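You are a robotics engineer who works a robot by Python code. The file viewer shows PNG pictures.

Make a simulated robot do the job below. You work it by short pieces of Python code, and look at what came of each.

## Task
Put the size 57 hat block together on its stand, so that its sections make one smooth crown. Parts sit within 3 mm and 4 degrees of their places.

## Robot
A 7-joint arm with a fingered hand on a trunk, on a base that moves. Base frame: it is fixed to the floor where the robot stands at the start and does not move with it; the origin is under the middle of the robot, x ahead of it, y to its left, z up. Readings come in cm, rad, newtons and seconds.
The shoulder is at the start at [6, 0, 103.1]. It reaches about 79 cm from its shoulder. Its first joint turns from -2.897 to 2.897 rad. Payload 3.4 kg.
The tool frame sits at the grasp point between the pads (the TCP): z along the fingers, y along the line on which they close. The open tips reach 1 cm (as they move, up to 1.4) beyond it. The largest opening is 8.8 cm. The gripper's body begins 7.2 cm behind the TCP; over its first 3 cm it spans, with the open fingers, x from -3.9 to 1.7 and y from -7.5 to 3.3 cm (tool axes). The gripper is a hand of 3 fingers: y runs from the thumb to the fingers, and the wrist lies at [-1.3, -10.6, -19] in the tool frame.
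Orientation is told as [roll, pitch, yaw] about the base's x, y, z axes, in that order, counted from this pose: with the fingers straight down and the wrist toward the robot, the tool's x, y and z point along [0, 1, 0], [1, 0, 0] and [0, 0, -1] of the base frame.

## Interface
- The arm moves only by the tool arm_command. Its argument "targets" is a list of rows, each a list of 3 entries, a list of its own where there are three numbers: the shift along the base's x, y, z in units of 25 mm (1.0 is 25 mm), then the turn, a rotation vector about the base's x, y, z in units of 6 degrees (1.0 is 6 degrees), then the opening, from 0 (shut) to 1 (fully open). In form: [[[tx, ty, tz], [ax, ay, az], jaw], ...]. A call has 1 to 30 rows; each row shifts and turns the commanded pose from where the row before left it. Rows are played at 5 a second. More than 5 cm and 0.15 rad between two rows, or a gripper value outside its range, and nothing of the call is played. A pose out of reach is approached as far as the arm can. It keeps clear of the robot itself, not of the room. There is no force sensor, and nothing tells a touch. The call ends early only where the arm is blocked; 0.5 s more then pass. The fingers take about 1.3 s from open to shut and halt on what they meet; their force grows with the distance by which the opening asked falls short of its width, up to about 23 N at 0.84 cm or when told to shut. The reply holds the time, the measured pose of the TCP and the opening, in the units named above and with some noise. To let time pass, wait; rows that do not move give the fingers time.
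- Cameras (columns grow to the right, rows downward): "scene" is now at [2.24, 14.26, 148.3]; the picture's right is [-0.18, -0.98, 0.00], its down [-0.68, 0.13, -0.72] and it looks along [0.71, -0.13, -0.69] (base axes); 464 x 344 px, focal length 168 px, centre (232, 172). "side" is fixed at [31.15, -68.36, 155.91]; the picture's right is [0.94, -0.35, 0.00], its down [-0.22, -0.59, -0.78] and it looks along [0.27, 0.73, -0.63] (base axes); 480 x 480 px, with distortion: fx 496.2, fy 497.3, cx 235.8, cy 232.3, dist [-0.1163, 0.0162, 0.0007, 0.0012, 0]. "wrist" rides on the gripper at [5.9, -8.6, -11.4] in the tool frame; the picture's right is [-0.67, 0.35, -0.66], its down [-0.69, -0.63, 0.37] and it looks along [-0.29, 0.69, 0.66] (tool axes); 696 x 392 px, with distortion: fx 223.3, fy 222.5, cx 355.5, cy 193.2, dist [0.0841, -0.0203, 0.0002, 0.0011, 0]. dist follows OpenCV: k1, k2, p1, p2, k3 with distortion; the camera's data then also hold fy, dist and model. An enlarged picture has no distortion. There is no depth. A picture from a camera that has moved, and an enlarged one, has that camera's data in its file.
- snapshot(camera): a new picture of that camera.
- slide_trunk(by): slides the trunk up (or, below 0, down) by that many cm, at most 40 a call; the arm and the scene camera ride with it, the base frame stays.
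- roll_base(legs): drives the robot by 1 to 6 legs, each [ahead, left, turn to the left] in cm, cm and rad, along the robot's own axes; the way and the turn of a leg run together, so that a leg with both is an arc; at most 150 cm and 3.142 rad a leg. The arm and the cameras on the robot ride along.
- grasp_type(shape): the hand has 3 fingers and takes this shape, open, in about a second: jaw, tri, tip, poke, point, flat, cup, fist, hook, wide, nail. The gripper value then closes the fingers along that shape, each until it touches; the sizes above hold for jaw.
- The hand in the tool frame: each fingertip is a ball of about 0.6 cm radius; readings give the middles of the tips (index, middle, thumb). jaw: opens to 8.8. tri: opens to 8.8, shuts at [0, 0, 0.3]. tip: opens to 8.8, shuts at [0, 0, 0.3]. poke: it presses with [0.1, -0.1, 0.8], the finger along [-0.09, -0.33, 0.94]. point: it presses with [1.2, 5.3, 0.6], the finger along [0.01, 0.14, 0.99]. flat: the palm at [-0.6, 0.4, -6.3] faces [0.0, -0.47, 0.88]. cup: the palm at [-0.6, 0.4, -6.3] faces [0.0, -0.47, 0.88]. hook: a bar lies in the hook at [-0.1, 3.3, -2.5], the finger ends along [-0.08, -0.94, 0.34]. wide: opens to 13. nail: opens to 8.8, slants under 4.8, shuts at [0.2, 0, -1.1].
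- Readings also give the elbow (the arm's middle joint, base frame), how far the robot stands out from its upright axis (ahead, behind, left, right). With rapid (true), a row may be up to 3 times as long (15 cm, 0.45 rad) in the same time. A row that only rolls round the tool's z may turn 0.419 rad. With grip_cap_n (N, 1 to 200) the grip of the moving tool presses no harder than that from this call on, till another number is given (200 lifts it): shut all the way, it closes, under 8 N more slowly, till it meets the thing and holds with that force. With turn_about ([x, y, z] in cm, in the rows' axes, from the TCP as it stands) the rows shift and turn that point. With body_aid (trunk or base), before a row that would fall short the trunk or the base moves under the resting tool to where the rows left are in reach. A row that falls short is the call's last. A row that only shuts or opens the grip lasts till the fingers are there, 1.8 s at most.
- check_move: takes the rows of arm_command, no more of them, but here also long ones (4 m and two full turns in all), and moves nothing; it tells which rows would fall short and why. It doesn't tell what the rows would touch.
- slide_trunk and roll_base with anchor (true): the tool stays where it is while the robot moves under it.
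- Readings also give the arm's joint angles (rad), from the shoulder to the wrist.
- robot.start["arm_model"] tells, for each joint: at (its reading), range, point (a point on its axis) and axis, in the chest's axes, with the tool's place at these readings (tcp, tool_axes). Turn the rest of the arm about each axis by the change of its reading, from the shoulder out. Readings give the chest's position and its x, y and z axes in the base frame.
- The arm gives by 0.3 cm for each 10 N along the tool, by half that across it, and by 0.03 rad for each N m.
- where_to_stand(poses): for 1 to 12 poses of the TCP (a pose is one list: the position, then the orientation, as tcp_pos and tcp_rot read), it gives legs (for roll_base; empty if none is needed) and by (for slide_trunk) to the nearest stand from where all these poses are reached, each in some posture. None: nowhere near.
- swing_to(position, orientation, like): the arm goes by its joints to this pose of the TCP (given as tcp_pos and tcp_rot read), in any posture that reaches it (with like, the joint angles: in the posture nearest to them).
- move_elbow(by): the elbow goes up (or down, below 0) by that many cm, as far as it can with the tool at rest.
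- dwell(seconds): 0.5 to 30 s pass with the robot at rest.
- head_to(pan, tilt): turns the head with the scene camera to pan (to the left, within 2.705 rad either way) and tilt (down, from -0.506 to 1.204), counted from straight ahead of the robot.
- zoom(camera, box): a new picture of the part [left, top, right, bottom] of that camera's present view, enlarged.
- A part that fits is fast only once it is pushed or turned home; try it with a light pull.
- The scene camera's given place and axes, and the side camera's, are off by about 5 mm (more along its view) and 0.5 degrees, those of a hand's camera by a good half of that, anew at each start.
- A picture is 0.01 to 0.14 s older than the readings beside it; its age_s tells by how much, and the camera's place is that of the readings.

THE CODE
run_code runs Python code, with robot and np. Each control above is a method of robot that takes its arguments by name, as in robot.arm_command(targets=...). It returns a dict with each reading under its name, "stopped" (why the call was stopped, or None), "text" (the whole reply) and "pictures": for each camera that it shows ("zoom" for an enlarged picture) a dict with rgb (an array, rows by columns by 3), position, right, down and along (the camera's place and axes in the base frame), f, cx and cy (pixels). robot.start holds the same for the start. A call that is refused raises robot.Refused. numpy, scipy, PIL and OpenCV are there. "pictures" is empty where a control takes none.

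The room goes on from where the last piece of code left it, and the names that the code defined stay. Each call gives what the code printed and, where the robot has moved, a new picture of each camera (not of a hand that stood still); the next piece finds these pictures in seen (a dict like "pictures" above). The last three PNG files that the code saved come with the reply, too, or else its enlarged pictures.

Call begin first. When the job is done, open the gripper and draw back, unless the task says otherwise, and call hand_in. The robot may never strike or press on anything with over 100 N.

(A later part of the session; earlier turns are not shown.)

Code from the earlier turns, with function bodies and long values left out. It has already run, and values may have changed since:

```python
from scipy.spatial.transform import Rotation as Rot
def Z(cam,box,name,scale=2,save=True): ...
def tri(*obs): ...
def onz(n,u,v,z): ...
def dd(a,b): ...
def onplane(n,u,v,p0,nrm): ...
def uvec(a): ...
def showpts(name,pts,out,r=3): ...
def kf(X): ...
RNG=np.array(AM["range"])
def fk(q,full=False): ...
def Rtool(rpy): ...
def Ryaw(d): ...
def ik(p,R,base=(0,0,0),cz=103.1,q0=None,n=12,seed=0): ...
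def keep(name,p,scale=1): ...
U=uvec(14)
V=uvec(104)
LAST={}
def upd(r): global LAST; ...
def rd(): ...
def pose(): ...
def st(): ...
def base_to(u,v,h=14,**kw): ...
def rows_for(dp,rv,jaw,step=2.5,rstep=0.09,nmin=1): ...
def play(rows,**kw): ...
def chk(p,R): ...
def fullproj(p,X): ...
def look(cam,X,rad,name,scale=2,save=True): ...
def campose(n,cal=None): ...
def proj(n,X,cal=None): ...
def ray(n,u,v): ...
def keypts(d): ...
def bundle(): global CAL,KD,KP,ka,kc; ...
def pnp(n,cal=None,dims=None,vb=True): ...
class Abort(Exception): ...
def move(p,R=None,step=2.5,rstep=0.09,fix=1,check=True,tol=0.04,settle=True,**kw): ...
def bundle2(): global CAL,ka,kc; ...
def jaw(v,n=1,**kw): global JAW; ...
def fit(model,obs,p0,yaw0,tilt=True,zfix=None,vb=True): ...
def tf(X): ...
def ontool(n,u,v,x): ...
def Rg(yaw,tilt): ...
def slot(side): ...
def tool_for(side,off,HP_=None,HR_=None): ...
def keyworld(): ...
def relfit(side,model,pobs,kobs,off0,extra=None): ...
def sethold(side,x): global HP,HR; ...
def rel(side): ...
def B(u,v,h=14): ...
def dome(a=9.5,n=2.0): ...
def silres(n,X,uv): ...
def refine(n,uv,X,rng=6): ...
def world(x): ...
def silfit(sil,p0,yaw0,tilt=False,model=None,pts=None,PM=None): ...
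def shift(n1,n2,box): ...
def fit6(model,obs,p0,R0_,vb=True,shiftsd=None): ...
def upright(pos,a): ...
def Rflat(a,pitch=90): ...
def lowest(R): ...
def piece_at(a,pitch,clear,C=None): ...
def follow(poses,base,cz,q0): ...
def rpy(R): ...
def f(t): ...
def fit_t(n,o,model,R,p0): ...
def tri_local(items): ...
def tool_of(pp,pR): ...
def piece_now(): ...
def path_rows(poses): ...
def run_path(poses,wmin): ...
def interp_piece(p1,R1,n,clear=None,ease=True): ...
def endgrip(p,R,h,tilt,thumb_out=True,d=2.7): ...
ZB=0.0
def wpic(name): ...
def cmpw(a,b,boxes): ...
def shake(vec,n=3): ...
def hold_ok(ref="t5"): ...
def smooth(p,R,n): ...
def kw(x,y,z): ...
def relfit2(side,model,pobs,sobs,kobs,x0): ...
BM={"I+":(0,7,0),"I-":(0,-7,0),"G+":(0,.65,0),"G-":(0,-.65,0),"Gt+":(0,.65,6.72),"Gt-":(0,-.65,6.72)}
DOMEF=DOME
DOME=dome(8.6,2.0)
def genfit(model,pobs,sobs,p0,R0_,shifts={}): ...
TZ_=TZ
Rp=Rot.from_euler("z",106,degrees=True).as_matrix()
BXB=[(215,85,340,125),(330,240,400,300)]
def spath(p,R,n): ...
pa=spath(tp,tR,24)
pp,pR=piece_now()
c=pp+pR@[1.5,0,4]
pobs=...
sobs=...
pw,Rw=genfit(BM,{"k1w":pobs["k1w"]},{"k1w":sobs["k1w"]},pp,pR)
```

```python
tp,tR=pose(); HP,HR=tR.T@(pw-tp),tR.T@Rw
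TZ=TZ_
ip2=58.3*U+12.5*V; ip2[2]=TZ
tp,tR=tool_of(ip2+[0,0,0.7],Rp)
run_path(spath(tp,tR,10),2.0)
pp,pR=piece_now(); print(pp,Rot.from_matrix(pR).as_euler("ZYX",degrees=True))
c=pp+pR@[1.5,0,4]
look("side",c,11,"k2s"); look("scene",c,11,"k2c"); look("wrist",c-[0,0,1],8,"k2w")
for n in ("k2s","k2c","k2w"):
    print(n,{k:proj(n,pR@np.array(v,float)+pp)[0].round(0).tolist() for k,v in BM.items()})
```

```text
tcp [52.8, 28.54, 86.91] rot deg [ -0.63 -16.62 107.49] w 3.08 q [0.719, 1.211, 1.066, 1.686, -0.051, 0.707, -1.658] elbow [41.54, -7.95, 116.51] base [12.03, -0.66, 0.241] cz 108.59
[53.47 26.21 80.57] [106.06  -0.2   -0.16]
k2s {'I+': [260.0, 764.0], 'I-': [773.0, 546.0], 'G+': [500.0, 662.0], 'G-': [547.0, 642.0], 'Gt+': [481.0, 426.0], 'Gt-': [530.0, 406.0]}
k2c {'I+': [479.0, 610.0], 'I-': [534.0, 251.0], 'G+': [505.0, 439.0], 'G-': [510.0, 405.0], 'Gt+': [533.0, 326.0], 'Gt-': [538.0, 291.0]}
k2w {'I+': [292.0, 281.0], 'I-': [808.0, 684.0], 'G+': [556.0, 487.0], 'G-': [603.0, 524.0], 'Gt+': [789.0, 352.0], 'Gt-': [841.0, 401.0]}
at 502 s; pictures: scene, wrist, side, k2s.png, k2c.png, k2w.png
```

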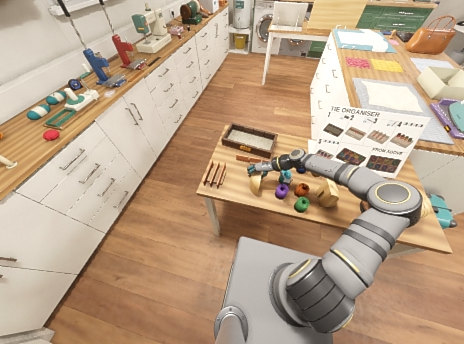

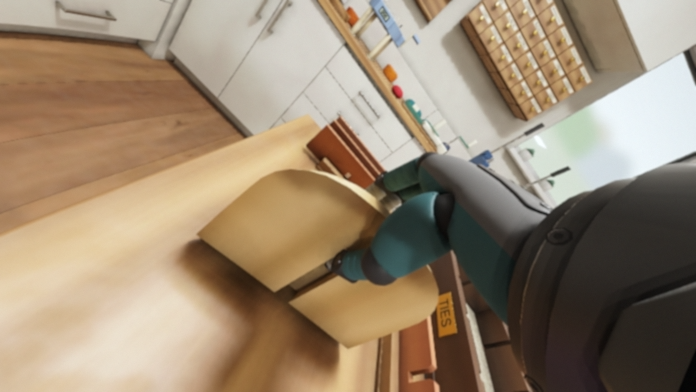

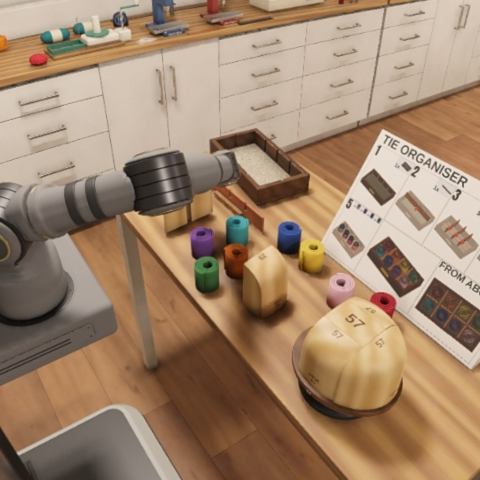

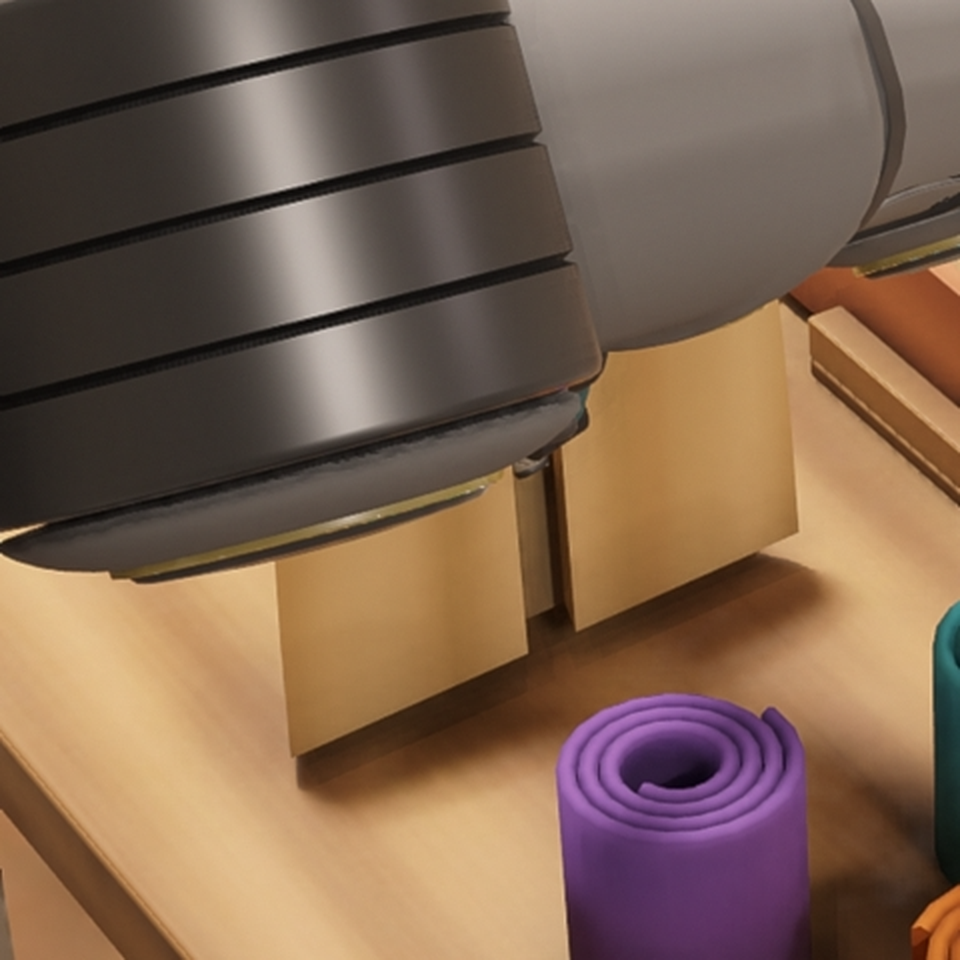

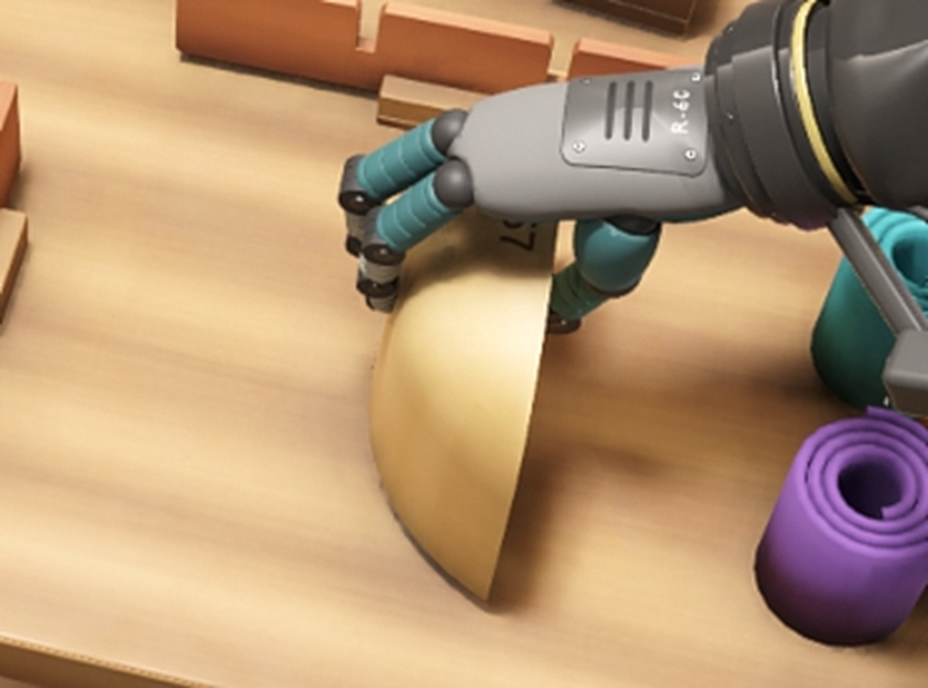

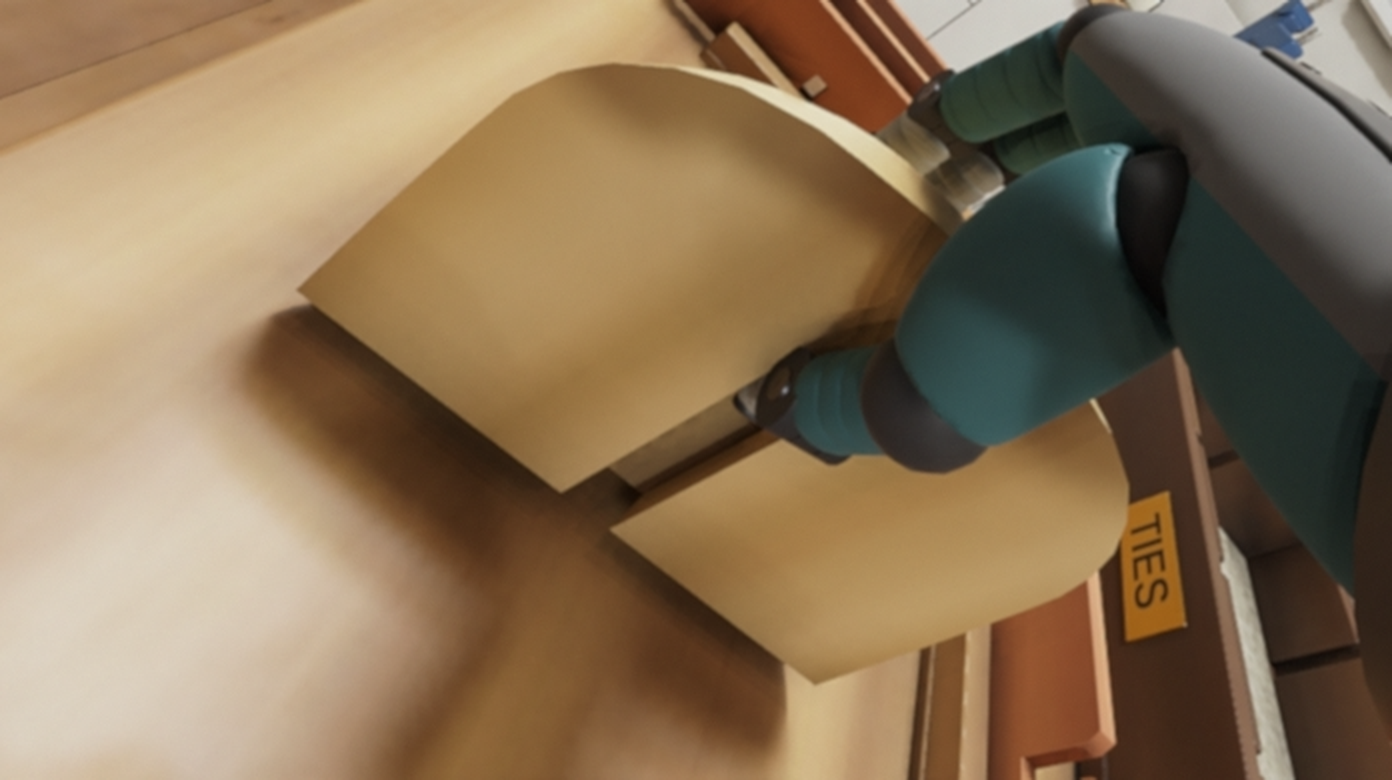

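```python
wpic("b4")
for k,dz in enumerate((0.35,0.25,0.2)):
    tp,tR=pose(); move(tp-[0,0,dz],tR,fix=0); wpic("b5"); print(piece_now()[0],LAST["gripper_width"],cmpw("b4","b5",[(95,185,150,235),(215,280,300,345),(330,240,400,300)]))
pp,pR=piece_now(); c=pp+pR@[1.5,0,4]
look("side",c,11,"k3s"); look("wrist",c-[0,0,1],8,"k3w")
```

```text
err [ 0.14 -0.03 -0.15] [0. 0. 0.]
[53.33 26.24 80.37] 3.08 [(-0.2, -0.4, 0.79), (0.2, 0.0, 0.99), (0.0, 0.0, 1.0)]
err [-0.08 -0.09  0.1 ] [0. 0. 0.]
[53.41 26.33 80.02] 3.08 [(0.2, -0.2, 0.62), (0.4, -0.2, 0.98), (0.0, 0.0, 1.0)]
err [-0.11  0.06 -0.02] [0. 0. 0.]
[53.52 26.27 79.84] 3.08 [(-0.6, -1.6, 0.62), (-0.6, -0.8, 0.96), (0.0, -0.2, 0.99)]
at 505 s; pictures: scene, wrist, side, k3s.png, k3w.png
```

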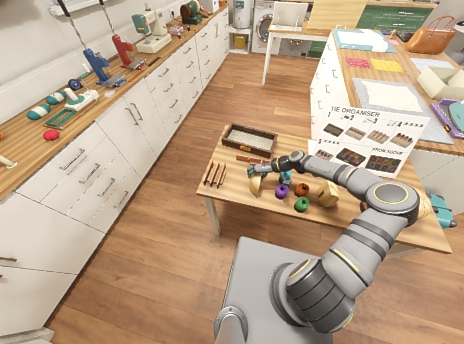

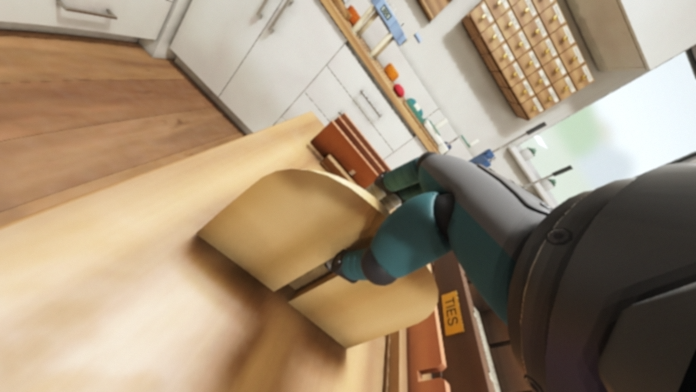

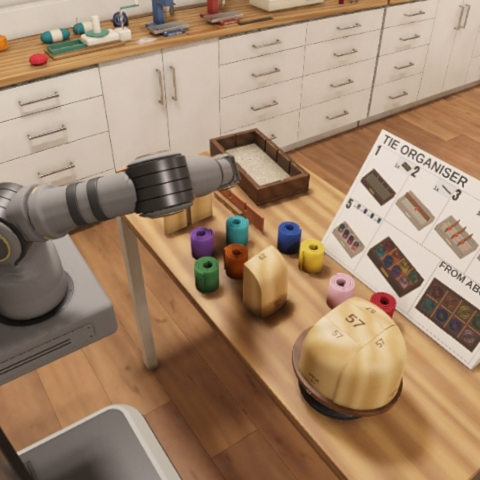

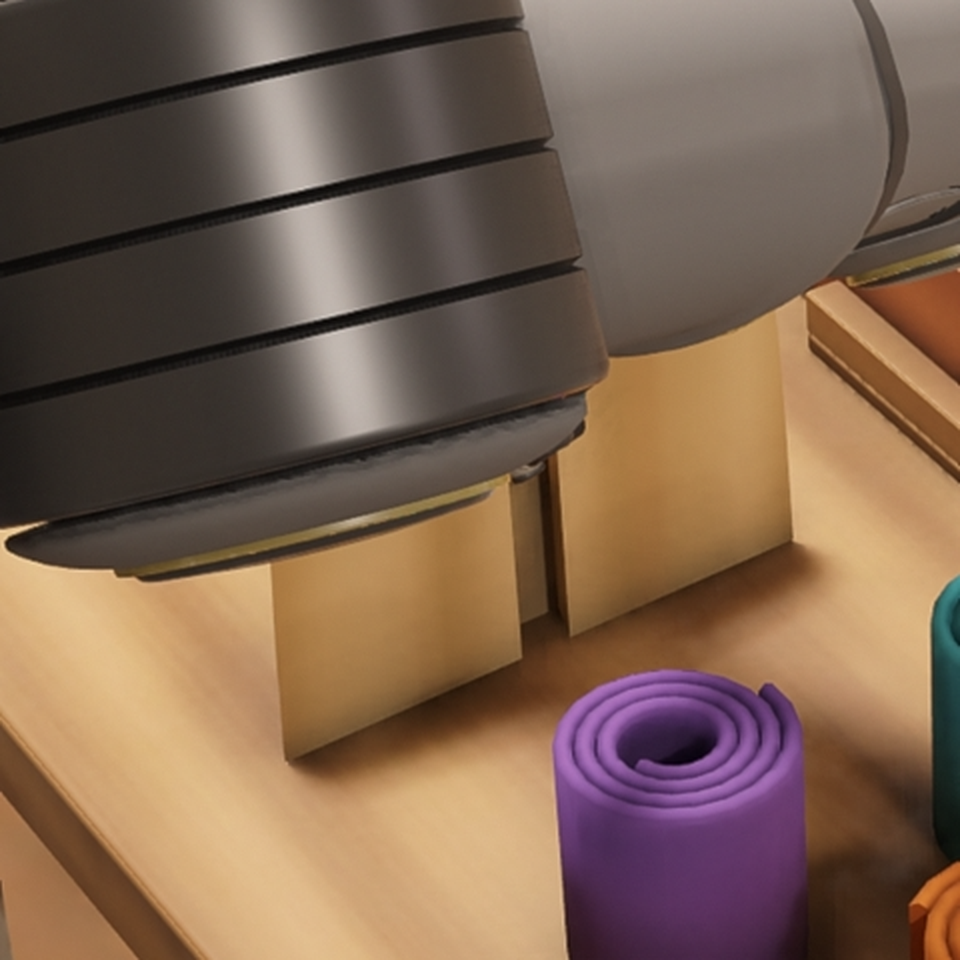

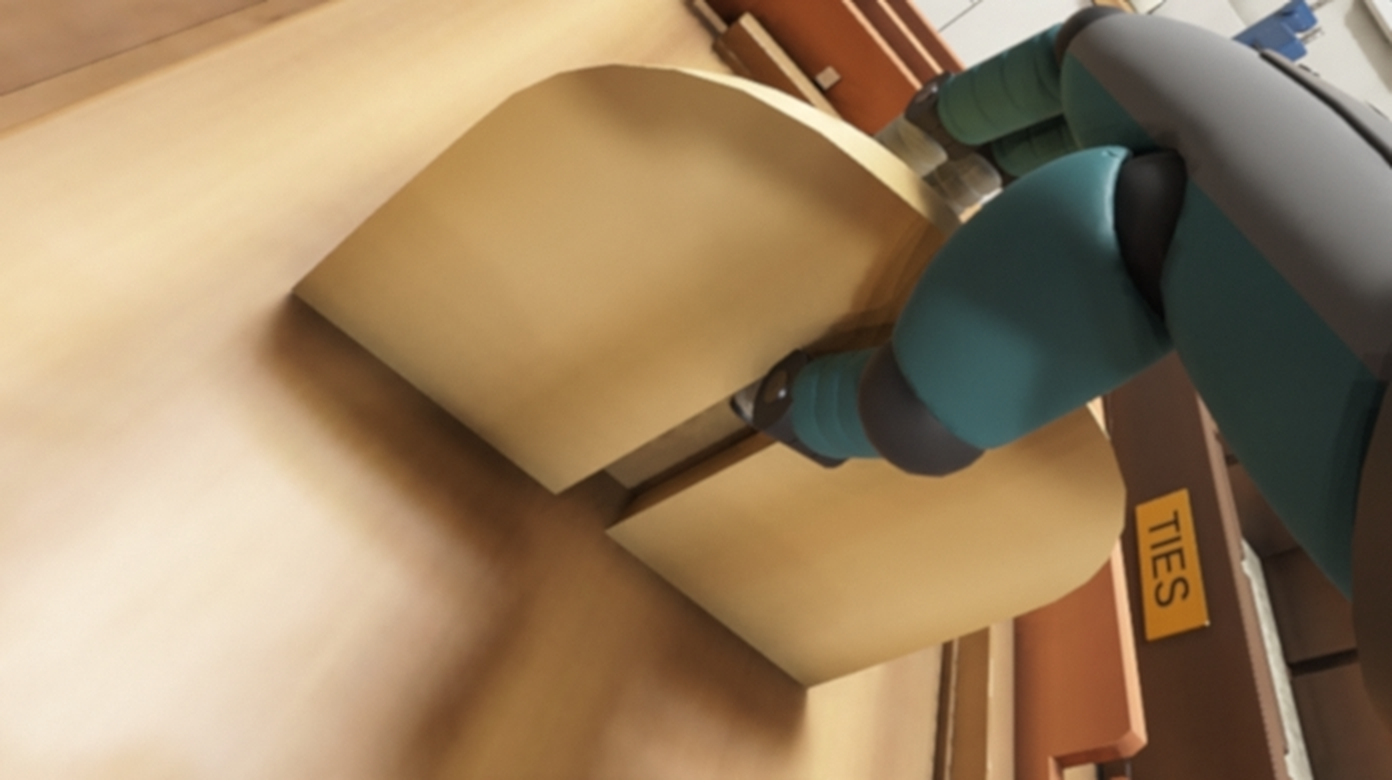

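```python
play([[[0,0,0],[0,0,0],v] for v in (0.34,0.40,0.46,0.52,0.58,0.66,0.75)]); JAW=0.75; rd(); st(); print(LAST["fingertips"])
look("scene",c,11,"k4c"); look("wrist",c-[0,0,1],8,"k4w")
```

```text
tcp [52.76, 28.6, 86.07] rot deg [ -0.63 -16.62 107.49] w 6.43 q [0.71, 1.23, 1.056, 1.681, -0.058, 0.696, -1.669] elbow [41.61, -8.17, 115.62] base [12.03, -0.66, 0.241] cz 108.59
[[0.48, 3.89, 0.2], [-1.05, 3.87, 0.44], [-0.11, -3.9, 0.21]]
at 509 s; pictures: scene, wrist, side, k4c.png, k4w.png
```

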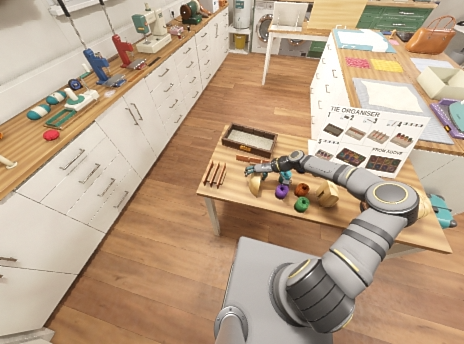

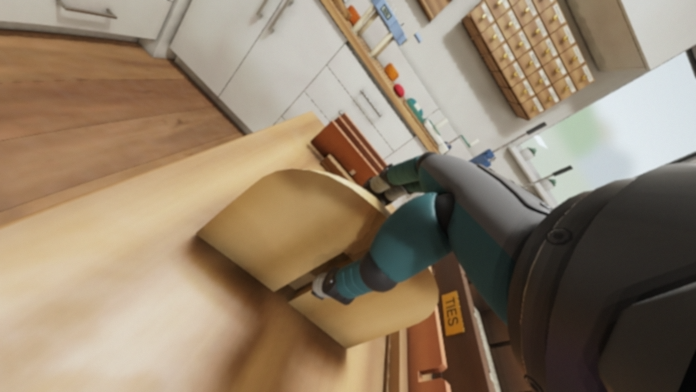

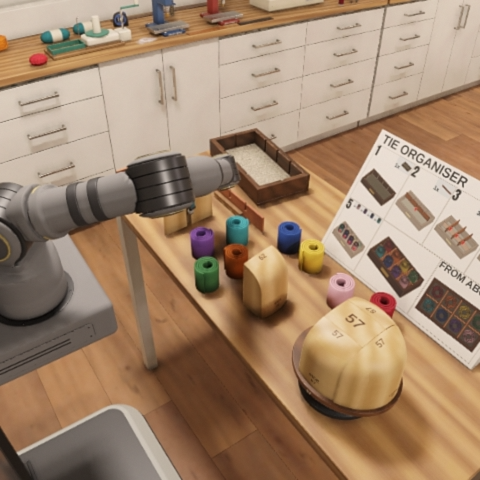

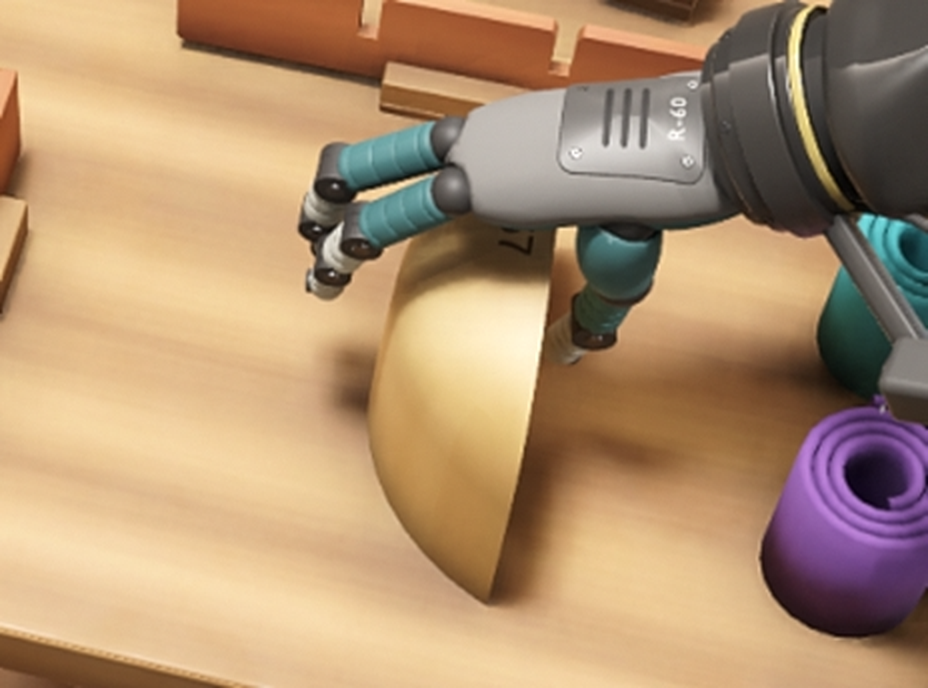

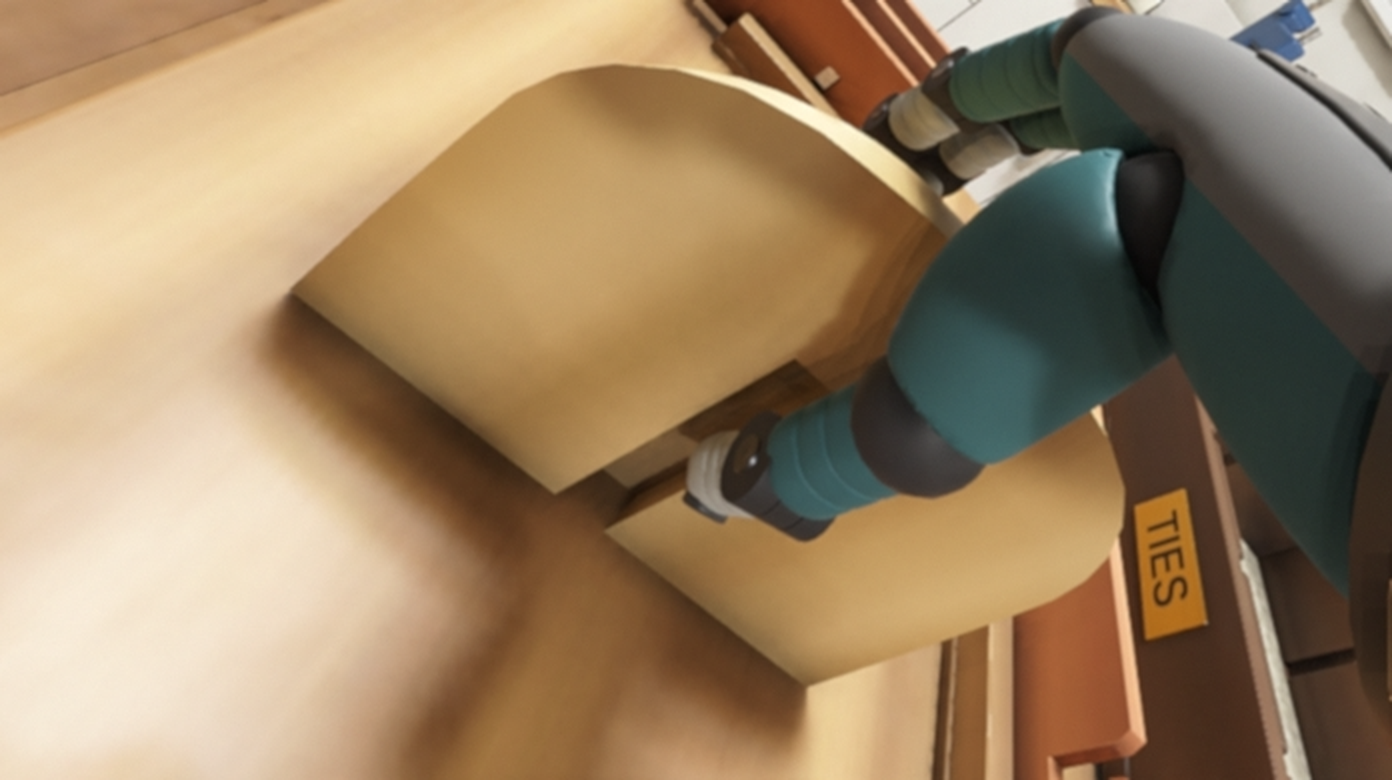

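```python
bp,bR=piece_now(); print(bp,Rot.from_matrix(bR).as_euler("ZYX",degrees=True))
tp,tR=pose(); move(tp+[0,0,1.5]-0.3*uvec(106),tR,fix=0); tp,tR=pose(); move(tp+[0,0,13],tR,fix=0); st()
print(ZB)
for nm,D in (("back",DOME),("front",DOMEF)):
    m=D[np.abs(D[:,1])<0.3]; m=m[np.argsort(m[:,2])]; print(nm,m[:,[0,2]].round(2).tolist())
```

```text
[53.43 26.27 79.73] [106.06  -0.2   -0.16]
err [-0.05  0.07 -0.07] [0. 0. 0.]
err [ 0.1  -0.1  -0.26] [ 0.07 -0.04 -0.07]
tcp [52.79, 28.34, 100.9] rot deg [ -0.57 -16.56 107.54] w 6.43 q [0.822, 0.93, 1.274, 1.684, 0.063, 0.904, -1.48] elbow [37.66, -8.48, 123.55] base [12.03, -0.66, 0.241] cz 108.59
0.0
back [[4.6, 0.0], [4.59, 0.9], [4.57, 1.73], [4.55, 2.51], [4.53, 3.21], [4.51, 3.86], [4.49, 4.46], [4.46, 5.01], [4.44, 5.47], [4.41, 5.86], [4.38, 6.21], [4.35, 6.51], [4.31, 6.8], [4.27, 7.06], [4.21, 7.31], [4.15, 7.53], [4.08, 7.75], [3.99, 7.96], [3.89, 8.16], [3.77, 8.35], [3.65, 8.53], [3.54, 8.69], [3.41, 8.84], [3.27, 8.98], [3.11, 9.13], [2.88, 9.3], [2.6, 9.49], [2.61, 9.49], [2.6, 9.49], [2.3, 9.66], [2.31, 9.66], [2.3, 9.66], [2.03, 9.79], [2.03, 9.79], [2.03, 9.79], [1.78, 9.89], [1.78, 9.89], [1.78, 9.89], [1.54, 9.98], [1.54, 9.98], [1.54, 9.98], [1.3, 10.05], [1.31, 10.05], [1.3, 10.05], [1.06, 10.1], [1.06, 10.1], [1.06, 10.1], [0.8, 10.14], [0.8, 10.14], [0.8, 10.14], [0.8, 10.14], [0.8, 10.14], [0.54, 10.17], [0.54, 10.17], [0.54, 10.17], [0.54, 10.17], [0.54, 10.17], [0.26, 10.19], [0.27, 10.19], [0.27, 10.19], [0.27, 10.19], [0.27, 10.19], [0.27, 10.19], [0.27, 10.19], [0.27, 10.19], [0.26, 10.19], [0.0, 10.2], [0.0, 10.2], [0.0, 10.2], [0.0, 10.2], [0.0, 10.2], [0.0, 10.2], [0.0, 10.2], [0.0, 10.2], [0.0, 10.2], [0.0, 10.2], [0.0, 10.2], [0.0, 10.2], [0.0, 10.2], [0.0, 10.2], [0.0, 10.2], [0.0, 10.2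], [0.0, 10.2], [0.0, 10.2], [0.0, 10.2], [0.0, 10.2], [0.0, 10.2], [0.0, 10.2], [0.0, 10.2], [0.0, 10.2], [0.0, 10.2], [0.0, 10.2], [0.0, 10.2], [0.0, 10.2], [0.0, 10.2], [0.0, 10.2], [0.0, 10.2], [0.0, 10.2], [0.0, 10.2], [0.0, 10.2], [0.0, 10.2], [0.0, 10.2], [0.0, 10.2], [0.0, 10.2], [0.0, 10.2], [0.0, 10.2], [0.0, 10.2]]
front [[5.62, 0.0], [5.6, 0.9], [5.58, 1.73], [5.56, 2.51], [5.54, 3.21], [5.52, 3.86], [5.49, 4.46], [5.46, 5.01], [5.43, 5.47], [5.4, 5.86], [5.36, 6.21], [5.32, 6.51], [5.28, 6.8], [5.23, 7.06], [5.16, 7.31], [5.08, 7.53], [5.0, 7.75], [4.9, 7.96], [4.78, 8.16], [4.64, 8.35], [4.5, 8.53], [4.36, 8.69], [4.21, 8.84], [4.04, 8.98], [3.85, 9.13], [3.58, 9.3], [3.24, 9.49], [3.24, 9.49], [3.24, 9.49], [2.88, 9.66], [2.89, 9.66], [2.88, 9.66], [2.54, 9.79], [2.55, 9.79], [2.54, 9.79], [2.24, 9.89], [2.25, 9.89], [2.24, 9.89], [1.95, 9.98], [1.96, 9.98], [1.95, 9.98], [1.66, 10.05], [1.66, 10.05], [1.66, 10.05], [1.35, 10.1], [1.36, 10.1], [1.35, 10.1], [1.02, 10.14], [1.03, 10.14], [1.03, 10.14], [1.03, 10.14], [1.02, 10.14], [0.69, 10.17], [0.7, 10.17], [0.7, 10.17], [0.7, 10.17], [0.69, 10.17], [0.34, 10.19], [0.35, 10.19], [0.35, 10.19], [0.35, 10.19], [0.35, 10.19], [0.35, 10.19], [0.35, 10.19], [0.35, 10.19], [0.34, 10.19], [0.0, 10.2], [0.0, 10.2], [0.0, 10.2], [0.0, 10.2], [0.0, 10.2], [0.0, 10.2], [0.0, 10.2], [0.0, 10.2], [0.0, 10.2], [0.0, 10.2], [0.0, 10.2], [0.0, 10.2], [0.0, 10.2], [0.0, 10.2], [0.0, 10.2], [0.0, 10.2], [0.0, 10.2], [0.0, 10.2], [0.0, 10.2], [0.0, 10.2], [0.0, 10.2], [0.0, 10.2], [0.0, 10.2], [0.0, 10.2], [0.0, 10.2], [0.0, 10.2], [0.0, 10.2], [0.0, 10.2], [0.0, 10.2], [0.0, 10.2], [0.0, 10.2], [0.0, 10.2], [0.0, 10.2], [0.0, 10.2], [0.0, 10.2], [0.0, 10.2], [0.0, 10.2], [0.0, 10.2], [0.0, 10.2], [0.0, 10.2], [0.0, 10.2]]
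at 512 s; pictures: scene, wrist, side
```

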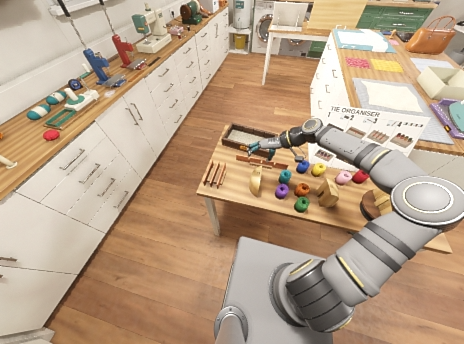

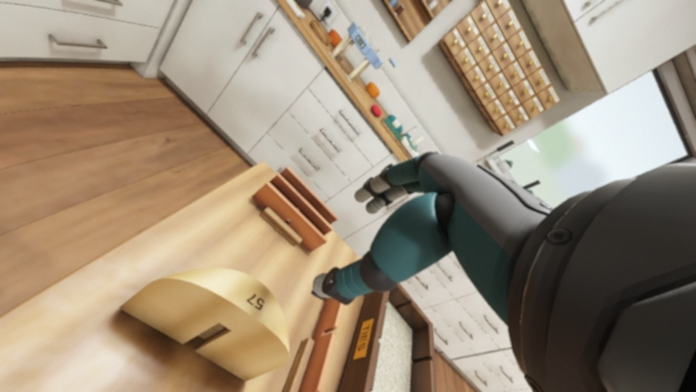

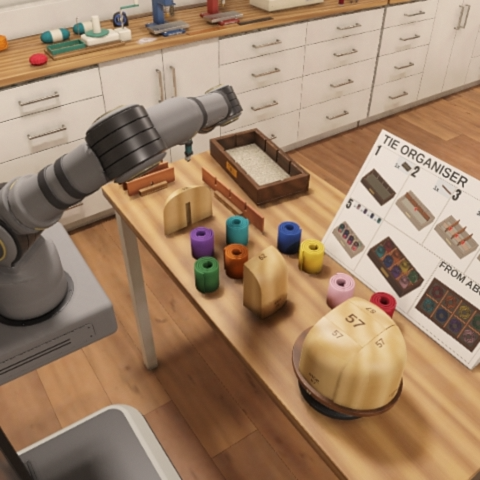

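```python
bp[2]=80.0; bR=Rot.from_euler("z",106.2,degrees=True).as_matrix()
gp,gR=endgrip(bp,bR,6.87,-12,True,2.2); print(gp,np.degrees(rpy(gR)))
HP,HR=gR.T@(bp-gp),gR.T@bR
sp1,sR1=tool_for("back",[2,0,9.3]); sp2,sR2=tool_for("back",[0,0,3.9]); print(sp1,sp2,np.degrees(rpy(sR2)))
def lin(a,b,n):
    rv=Rot.from_matrix(b[1]@a[1].T).as_rotvec()
    return [(a[0]+(b[0]-a[0])*k/n,Rot.from_rotvec(rv*k/n).as_matrix()@a[1]) for k in range(1,n+1)]
up=(gp+[0,0,15.3],gR)
path=lin((gp,gR),up,3)+lin(up,(sp1,sR1),10)+lin((sp1,sR1),(sp2,sR2),2)
for (u,v) in [(12,6),(12,0),(12,-3.5),(12,12),(8,3)]:
    for cz in (108.6,):
        s=ik(gp,gR,B(u,v),cz,n=8)
        seen_=[]
        for a,q,e in s:
            if any(np.abs(q-x).max()<0.5 for x in seen_): continue
            seen_.append(q)
            F=follow(path,B(u,v),cz,q); mg=np.minimum(F[:,:7]-RNG[:,0],RNG[:,1]-F[:,:7]).min()
            print(u,v,cz,q.round(2),"->",F[-1].round(2),"marg %.2f"%mg,"min|q6| %.2f"%np.abs(F[:,5]).min(),"err %.2f"%F[:,7].max(),e.round(0))
```

```text
[52.81 28.38 86.87] [  0.  -12.  -73.8]
[ 63.76 -19.03 102.22] [ 64.4  -20.93  96.82] [  0.   -12.   -71.32]
12 6 108.6 [-1.19  1.07 -0.89  1.59  0.    1.14  2.01] -> [ 0.06  0.82 -0.84  1.51 -0.21  0.45  1.12  0.  ] marg 0.60 min|q6| 0.45 err 0.00 [17. 21. 11.]
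12 6 108.6 [-0.22  0.86  0.42  1.59  2.13 -1.49 -0.51] -> [ 0.66  0.64  0.02  1.51  2.01 -0.68 -1.48  0.  ] marg 0.30 min|q6| 0.68 err 0.00 [27.  6. 15.]
12 6 108.6 [-1.42  1.58 -1.42  1.59 -2.43 -1.31 -1.6 ] -> [-0.1   1.01 -1.15  1.51 -2.71 -0.47 -2.47  0.  ] marg 0.07 min|q6| 0.47 err 0.00 [13. 25. -1.]
12 6 108.6 [ 1.78 -1.37  1.91  1.59 -2.69 -1.2  -1.44] -> [ 2.86 -1.43  1.57  1.62 -1.87 -0.67 -2.92  1.71] marg 0.00 min|q6| 0.58 err 1.71 [15. 24.  4.]
12 0 108.6 [-1.25  1.2  -0.96  1.39  0.14  1.31  1.99] -> [-0.2   0.78 -0.97  1.7  -0.22  0.45  1.22  0.  ] marg 0.45 min|q6| 0.45 err 0.00 [17. 23.  8.]
12 0 108.6 [-0.38  0.96  0.4   1.39  2.2  -1.59 -0.52] -> [ 0.51  0.53 -0.03  1.7   1.98 -0.72 -1.33  0.  ] marg 0.19 min|q6| 0.72 err 0.00 [27. 10. 12.]
12 0 108.6 [-1.41  1.58 -1.42  1.39 -2.45 -1.46 -1.47] -> [-0.33  0.97 -1.22  1.7  -2.79 -0.46 -2.34  0.  ] marg 0.00 min|q6| 0.46 err 0.00 [14. 25. -1.]
12 0 108.6 [ 1.78 -1.39  1.93  1.39 -2.7  -1.37 -1.33] -> [ 2.8  -0.99  1.91  1.7  -2.74 -0.47 -2.38  0.  ] marg 0.00 min|q6| 0.47 err 0.00 [15. 25.  3.]
12 -3.5 108.6 [-1.24  1.25 -0.94  1.25  0.16  1.42  2.03] -> [-0.34  0.75 -1.02  1.78 -0.27  0.47  1.32  0.  ] marg 0.35 min|q6| 0.47 err 0.00 [17. 23.  6.]
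12 -3.5 108.6 [-1.38  1.58 -1.42  1.24 -2.46 -1.55 -1.39] -> [-0.47  0.97 -1.27  1.78 -2.8  -0.48 -2.28  0.  ] marg 0.00 min|q6| 0.48 err 0.00 [14. 25. -1.]
12 -3.5 108.6 [-0.47  1.04  0.39  1.24  2.23 -1.65 -0.54] -> [ 0.43  0.47 -0.04  1.78  1.97 -0.76 -1.26  0.  ] marg 0.11 min|q6| 0.76 err 0.00 [27. 12. 11.]
12 -3.5 108.6 [ 1.81 -1.42  1.94  1.24 -2.7  -1.47 -1.27] -> [ 2.67 -0.98  1.86  1.78 -2.76 -0.48 -2.31  0.  ] marg 0.00 min|q6| 0.48 err 0.00 [15. 24.  3.]
12 12 108.6 [-1.24  1.17 -1.09  1.74  0.19  1.    1.78] -> [ 0.25  0.95 -0.82  1.27  0.02  0.48  0.88  0.  ] marg 0.66 min|q6| 0.48 err 0.00 [17. 22.  9.]
12 12 108.6 [-0.07  0.79  0.43  1.74  2.05 -1.39 -0.53] -> [ 0.8   0.79  0.1   1.26  2.05 -0.69 -1.66  0.  ] marg 0.42 min|q6| 0.69 err 0.00 [27.  3. 16.]
12 12 108.6 [-1.38  1.58 -1.42  1.74 -2.39 -1.17 -1.73] -> [ 0.13  1.1  -1.1   1.26 -2.62 -0.53 -2.57  0.  ] marg 0.14 min|q6| 0.53 err 0.00 [14. 25. -1.]
12 12 108.6 [ 1.82 -1.35  1.89  1.74 -2.68 -1.05 -1.55] -> [ 2.86 -1.47  1.59  1.68 -1.76 -0.51 -3.    6.33] marg 0.00 min|q6| 0.51 err 6.33 [16. 24.  5.]
8 3 108.6 [-1.08  1.2  -0.88  1.29  0.05  1.29  1.98] -> [-0.01  0.88 -0.85  1.41 -0.18  0.55  1.17  0.  ] marg 0.48 min|q6| 0.55 err 0.00 [20. 21.  7.]
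8 3 108.6 [-0.31  1.01  0.37  1.29  2.14 -1.57 -0.63] -> [ 0.59  0.7   0.06  1.41  2.03 -0.79 -1.47  0.  ] marg 0.21 min|q6| 0.79 err 0.00 [28.  8. 11.]
8 3 108.6 [-1.25  1.61 -1.45  1.29 -2.43 -1.43 -1.52] -> [-0.17  1.1  -1.19  1.41 -2.7  -0.58 -2.36  0.  ] marg 0.09 min|q6| 0.58 err 0.00 [17. 24. -1.]
8 3 108.6 [ 1.93 -1.43  1.92  1.29 -2.7  -1.35 -1.39] -> [ 2.86 -1.44  1.57  1.47 -2.02 -0.75 -2.71  0.82] marg 0.00 min|q6| 0.69 err 0.82 [18. 23.  3.]
at 512 s; pictures: none, as the robot has not moved
```

```python
tp,tR=pose(); move(tp+[0,0,4],tR,fix=0)
base_to(12,6); rd(); st()
mid=(72*U+12*V+[0,0,105],Rg(14,-12)); pre=(gp+[0,0,15],gR)
cur=pose()
path=lin(cur,mid,14)+lin(mid,pre,14)
F=follow(path,LAST["robot x, y, heading"],LAST["chest position"][2],LAST["joint angles"]); print(F[::3].round(2),F[-1].round(2))
print(robot.check_move(targets=path_rows(path))["text"])
```

```text
err [-0.01 -0.02  0.14] [0. 0. 0.]
base u,v,h 12.278492873950505 5.554557835178842 14.03746598070517
tcp [50.92, 37.65, 104.78] rot deg [ -0.17 -16.56 107.43] w 6.43 q [0.834, 0.869, 1.319, 1.63, 0.094, 0.983, -1.424] elbow [34.92, 1.35, 124.99] base [10.57, 8.35, 0.245] cz 108.69
[[ 0.89  0.82  1.32  1.69  0.13  0.89 -1.38  0.  ]
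 [ 0.99  0.68  1.31  1.8   0.22  0.64 -1.24  0.  ]
 [ 1.    0.52  1.23  1.87  0.31  0.42 -1.04  0.  ]
 [ 0.77  0.33  0.94  1.88  0.3   0.26 -0.69  0.  ]
 [ 0.04  0.26  0.17  1.81 -0.16  0.22  0.13  0.  ]
 [-0.56  0.26 -0.38  1.84 -0.75  0.36  1.07  0.  ]
 [-0.76  0.28 -0.45  1.85 -0.92  0.68  1.55  0.  ]
 [-0.85  0.35 -0.44  1.78 -0.85  0.99  1.79  0.  ]
 [-0.88  0.44 -0.43  1.67 -0.71  1.27  1.98  0.  ]
 [-0.89  0.54 -0.44  1.56 -0.54  1.5   2.15  0.  ]] [-0.89  0.54 -0.44  1.56 -0.54  1.5   2.15  0.  ]
every row is in reach
fingertips at the last pose, as now bent (base frame): [[54.5, 24.8, 102.5], [53.1, 24.4, 102.4], [51.8, 32.0, 101.0]]
at 515 s; pictures: scene, wrist, side
```

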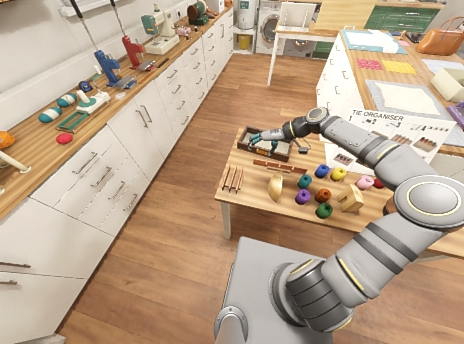

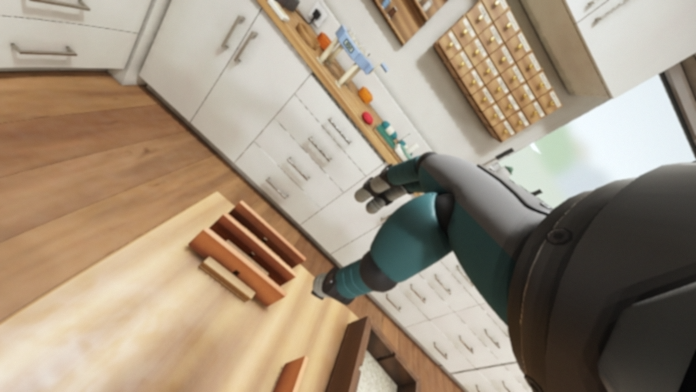

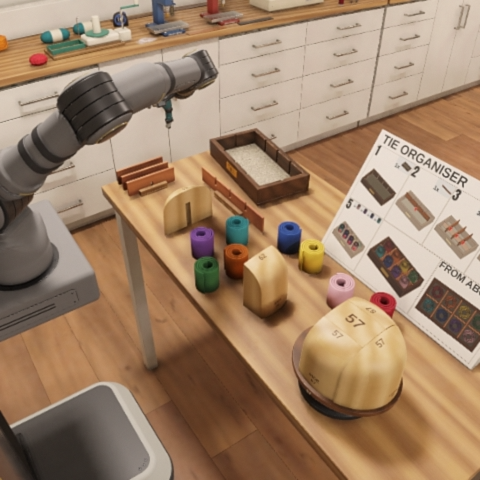

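```python
run_path(path,0)
r=upd(robot.head_to(pan=0.15,tilt=0.95))
c=bp+bR@[1.5,0,4.5]
look("side",c,11,"m1s"); look("scene",c,11,"m1c"); look("wrist",c,9,"m1w")
for n in ("m1s","m1c","m1w"):
    print(n,{k:proj(n,bR@np.array(v,float)+bp)[0].round(0).tolist() for k,v in BM.items()})
```

```text
tcp [52.93, 28.46, 102.0] rot deg [  0.11 -12.38 -73.63] w 6.43 q [-1.014, 0.597, -0.634, 1.539, -0.45, 1.468, 2.07] elbow [23.14, 25.58, 128.56] base [10.57, 8.35, 0.245] cz 108.69
m1s {'I+': [262.0, 781.0], 'I-': [773.0, 563.0], 'G+': [501.0, 679.0], 'G-': [548.0, 659.0], 'Gt+': [482.0, 443.0], 'Gt-': [531.0, 424.0]}
m1c {'I+': [503.0, 617.0], 'I-': [502.0, 252.0], 'G+': [502.0, 442.0], 'G-': [502.0, 409.0], 'Gt+': [539.0, 332.0], 'Gt-': [538.0, 297.0]}
m1w {'I+': [858.0, 524.0], 'I-': [412.0, 215.0], 'G+': [671.0, 394.0], 'G-': [630.0, 365.0], 'Gt+': [804.0, 317.0], 'Gt-': [759.0, 283.0]}
at 523 s; pictures: scene, wrist, side, m1s.png, m1c.png, m1w.png
```

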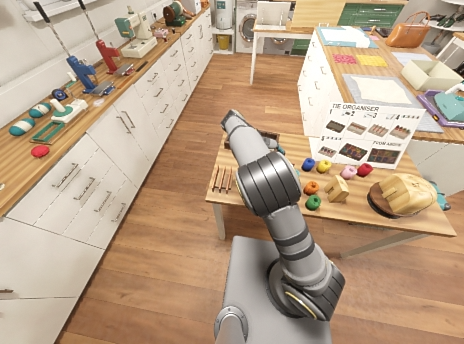

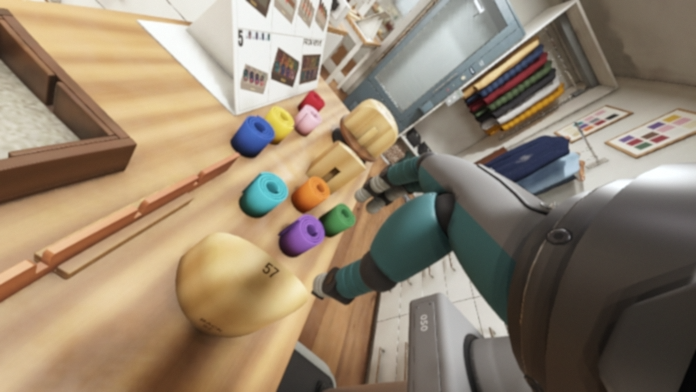

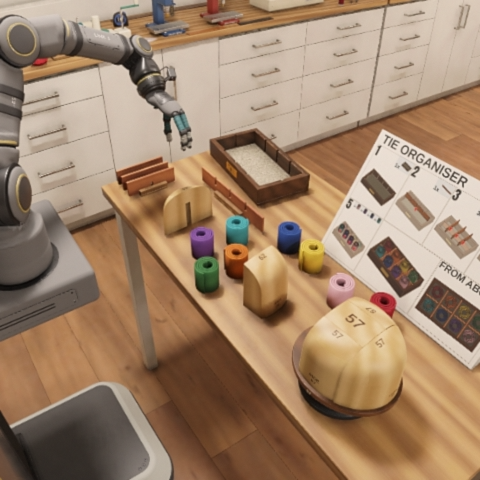

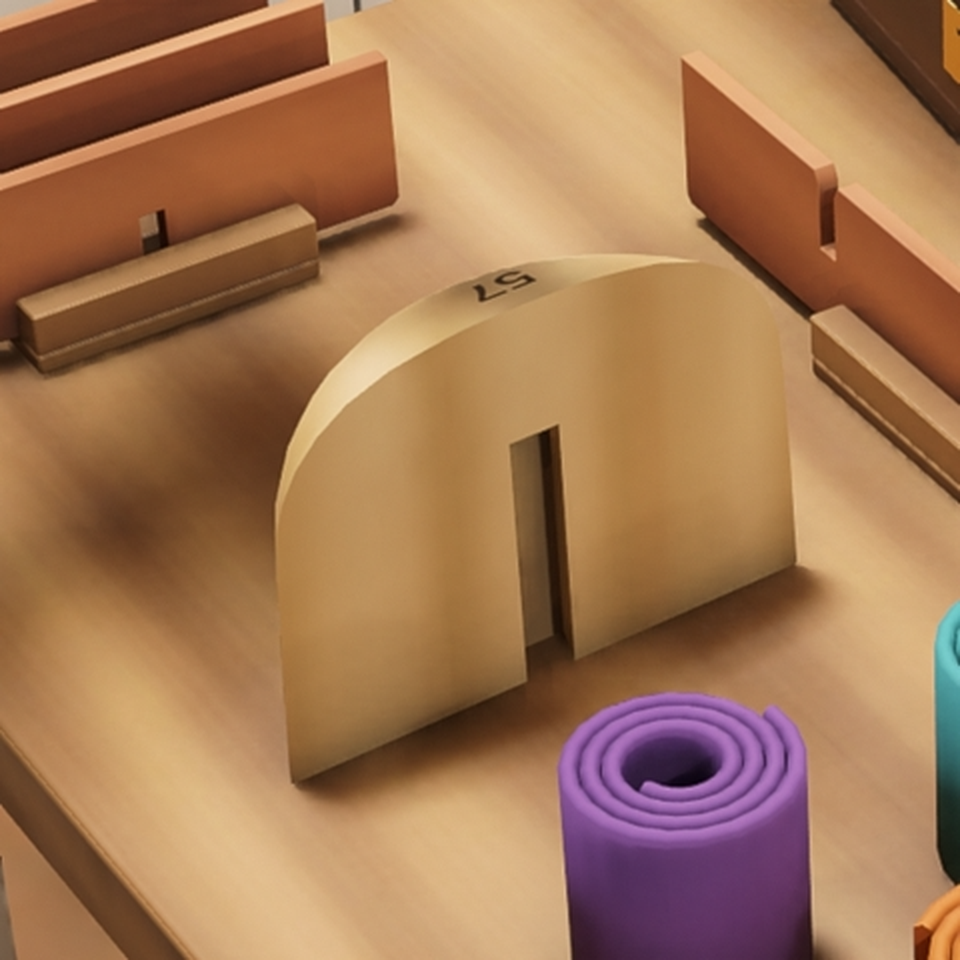

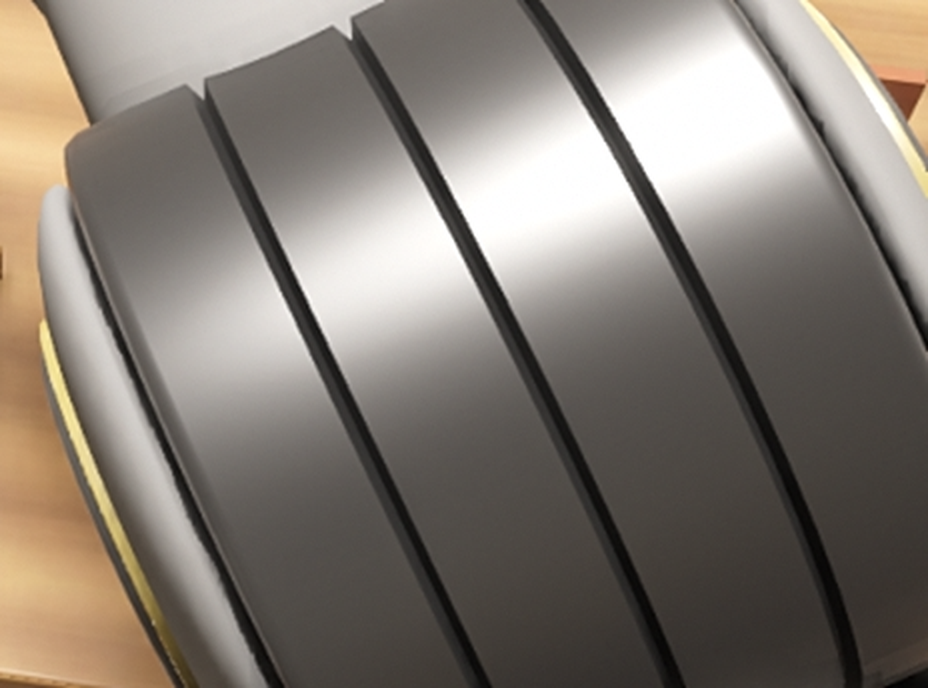

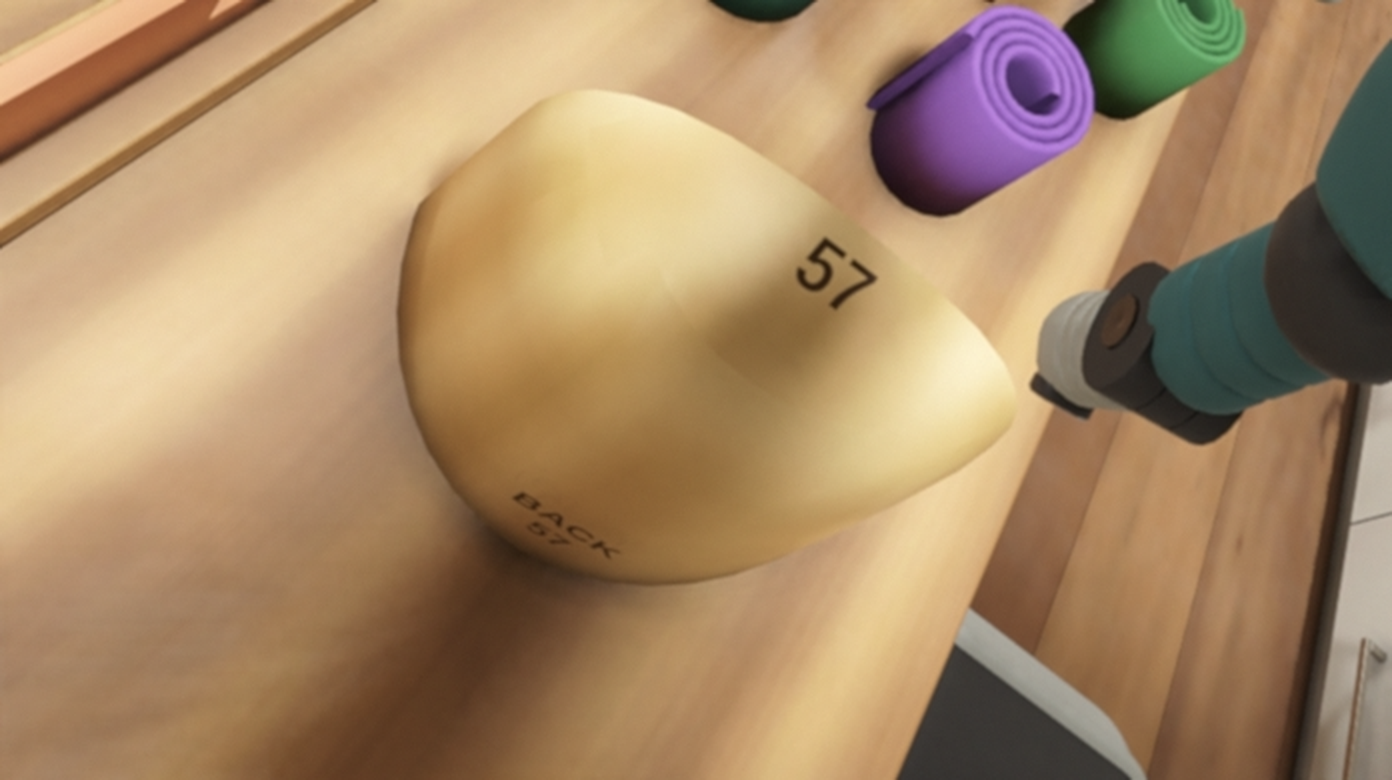

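```python
so={"I+":(292,783),"G+":(527,682),"G-":(575,660),"I-":(797,563),"Gt+":(510,445),"Gt-":(559,424)}
p_s,R_s=fit(BM,{"m1s":so},bp,106,tilt=False,zfix=80)
sil={"m1w":np.array([(420,205),(399,300),(420,420),(500,535),(640,584),(760,568),(860,521),(960,468),(1014,400),(960,310),(820,194),(690,117),(590,89),(500,135)],float)}
p_w,R_w=silfit(sil,bp,106)
print(bR.T@(p_s-bp),bR.T@(p_w-bp))
```

```text
fit ['m1s'] [54.   26.02 79.99] yaw,tiltX,tiltY [106.78   0.     0.  ] rms 0.014
m1w [-0.04 -0.01  0.05  0.1   0.09 -0.   -0.07 -0.03 -0.08  0.06  0.13  0.05 -0.01 -0.06]
silfit [53.63 25.95 79.84] [106.64   0.    -0.01]
[-0.4  -0.48 -0.01] [-0.36 -0.11 -0.16]
at 523 s; pictures: none, as the robot has not moved
```

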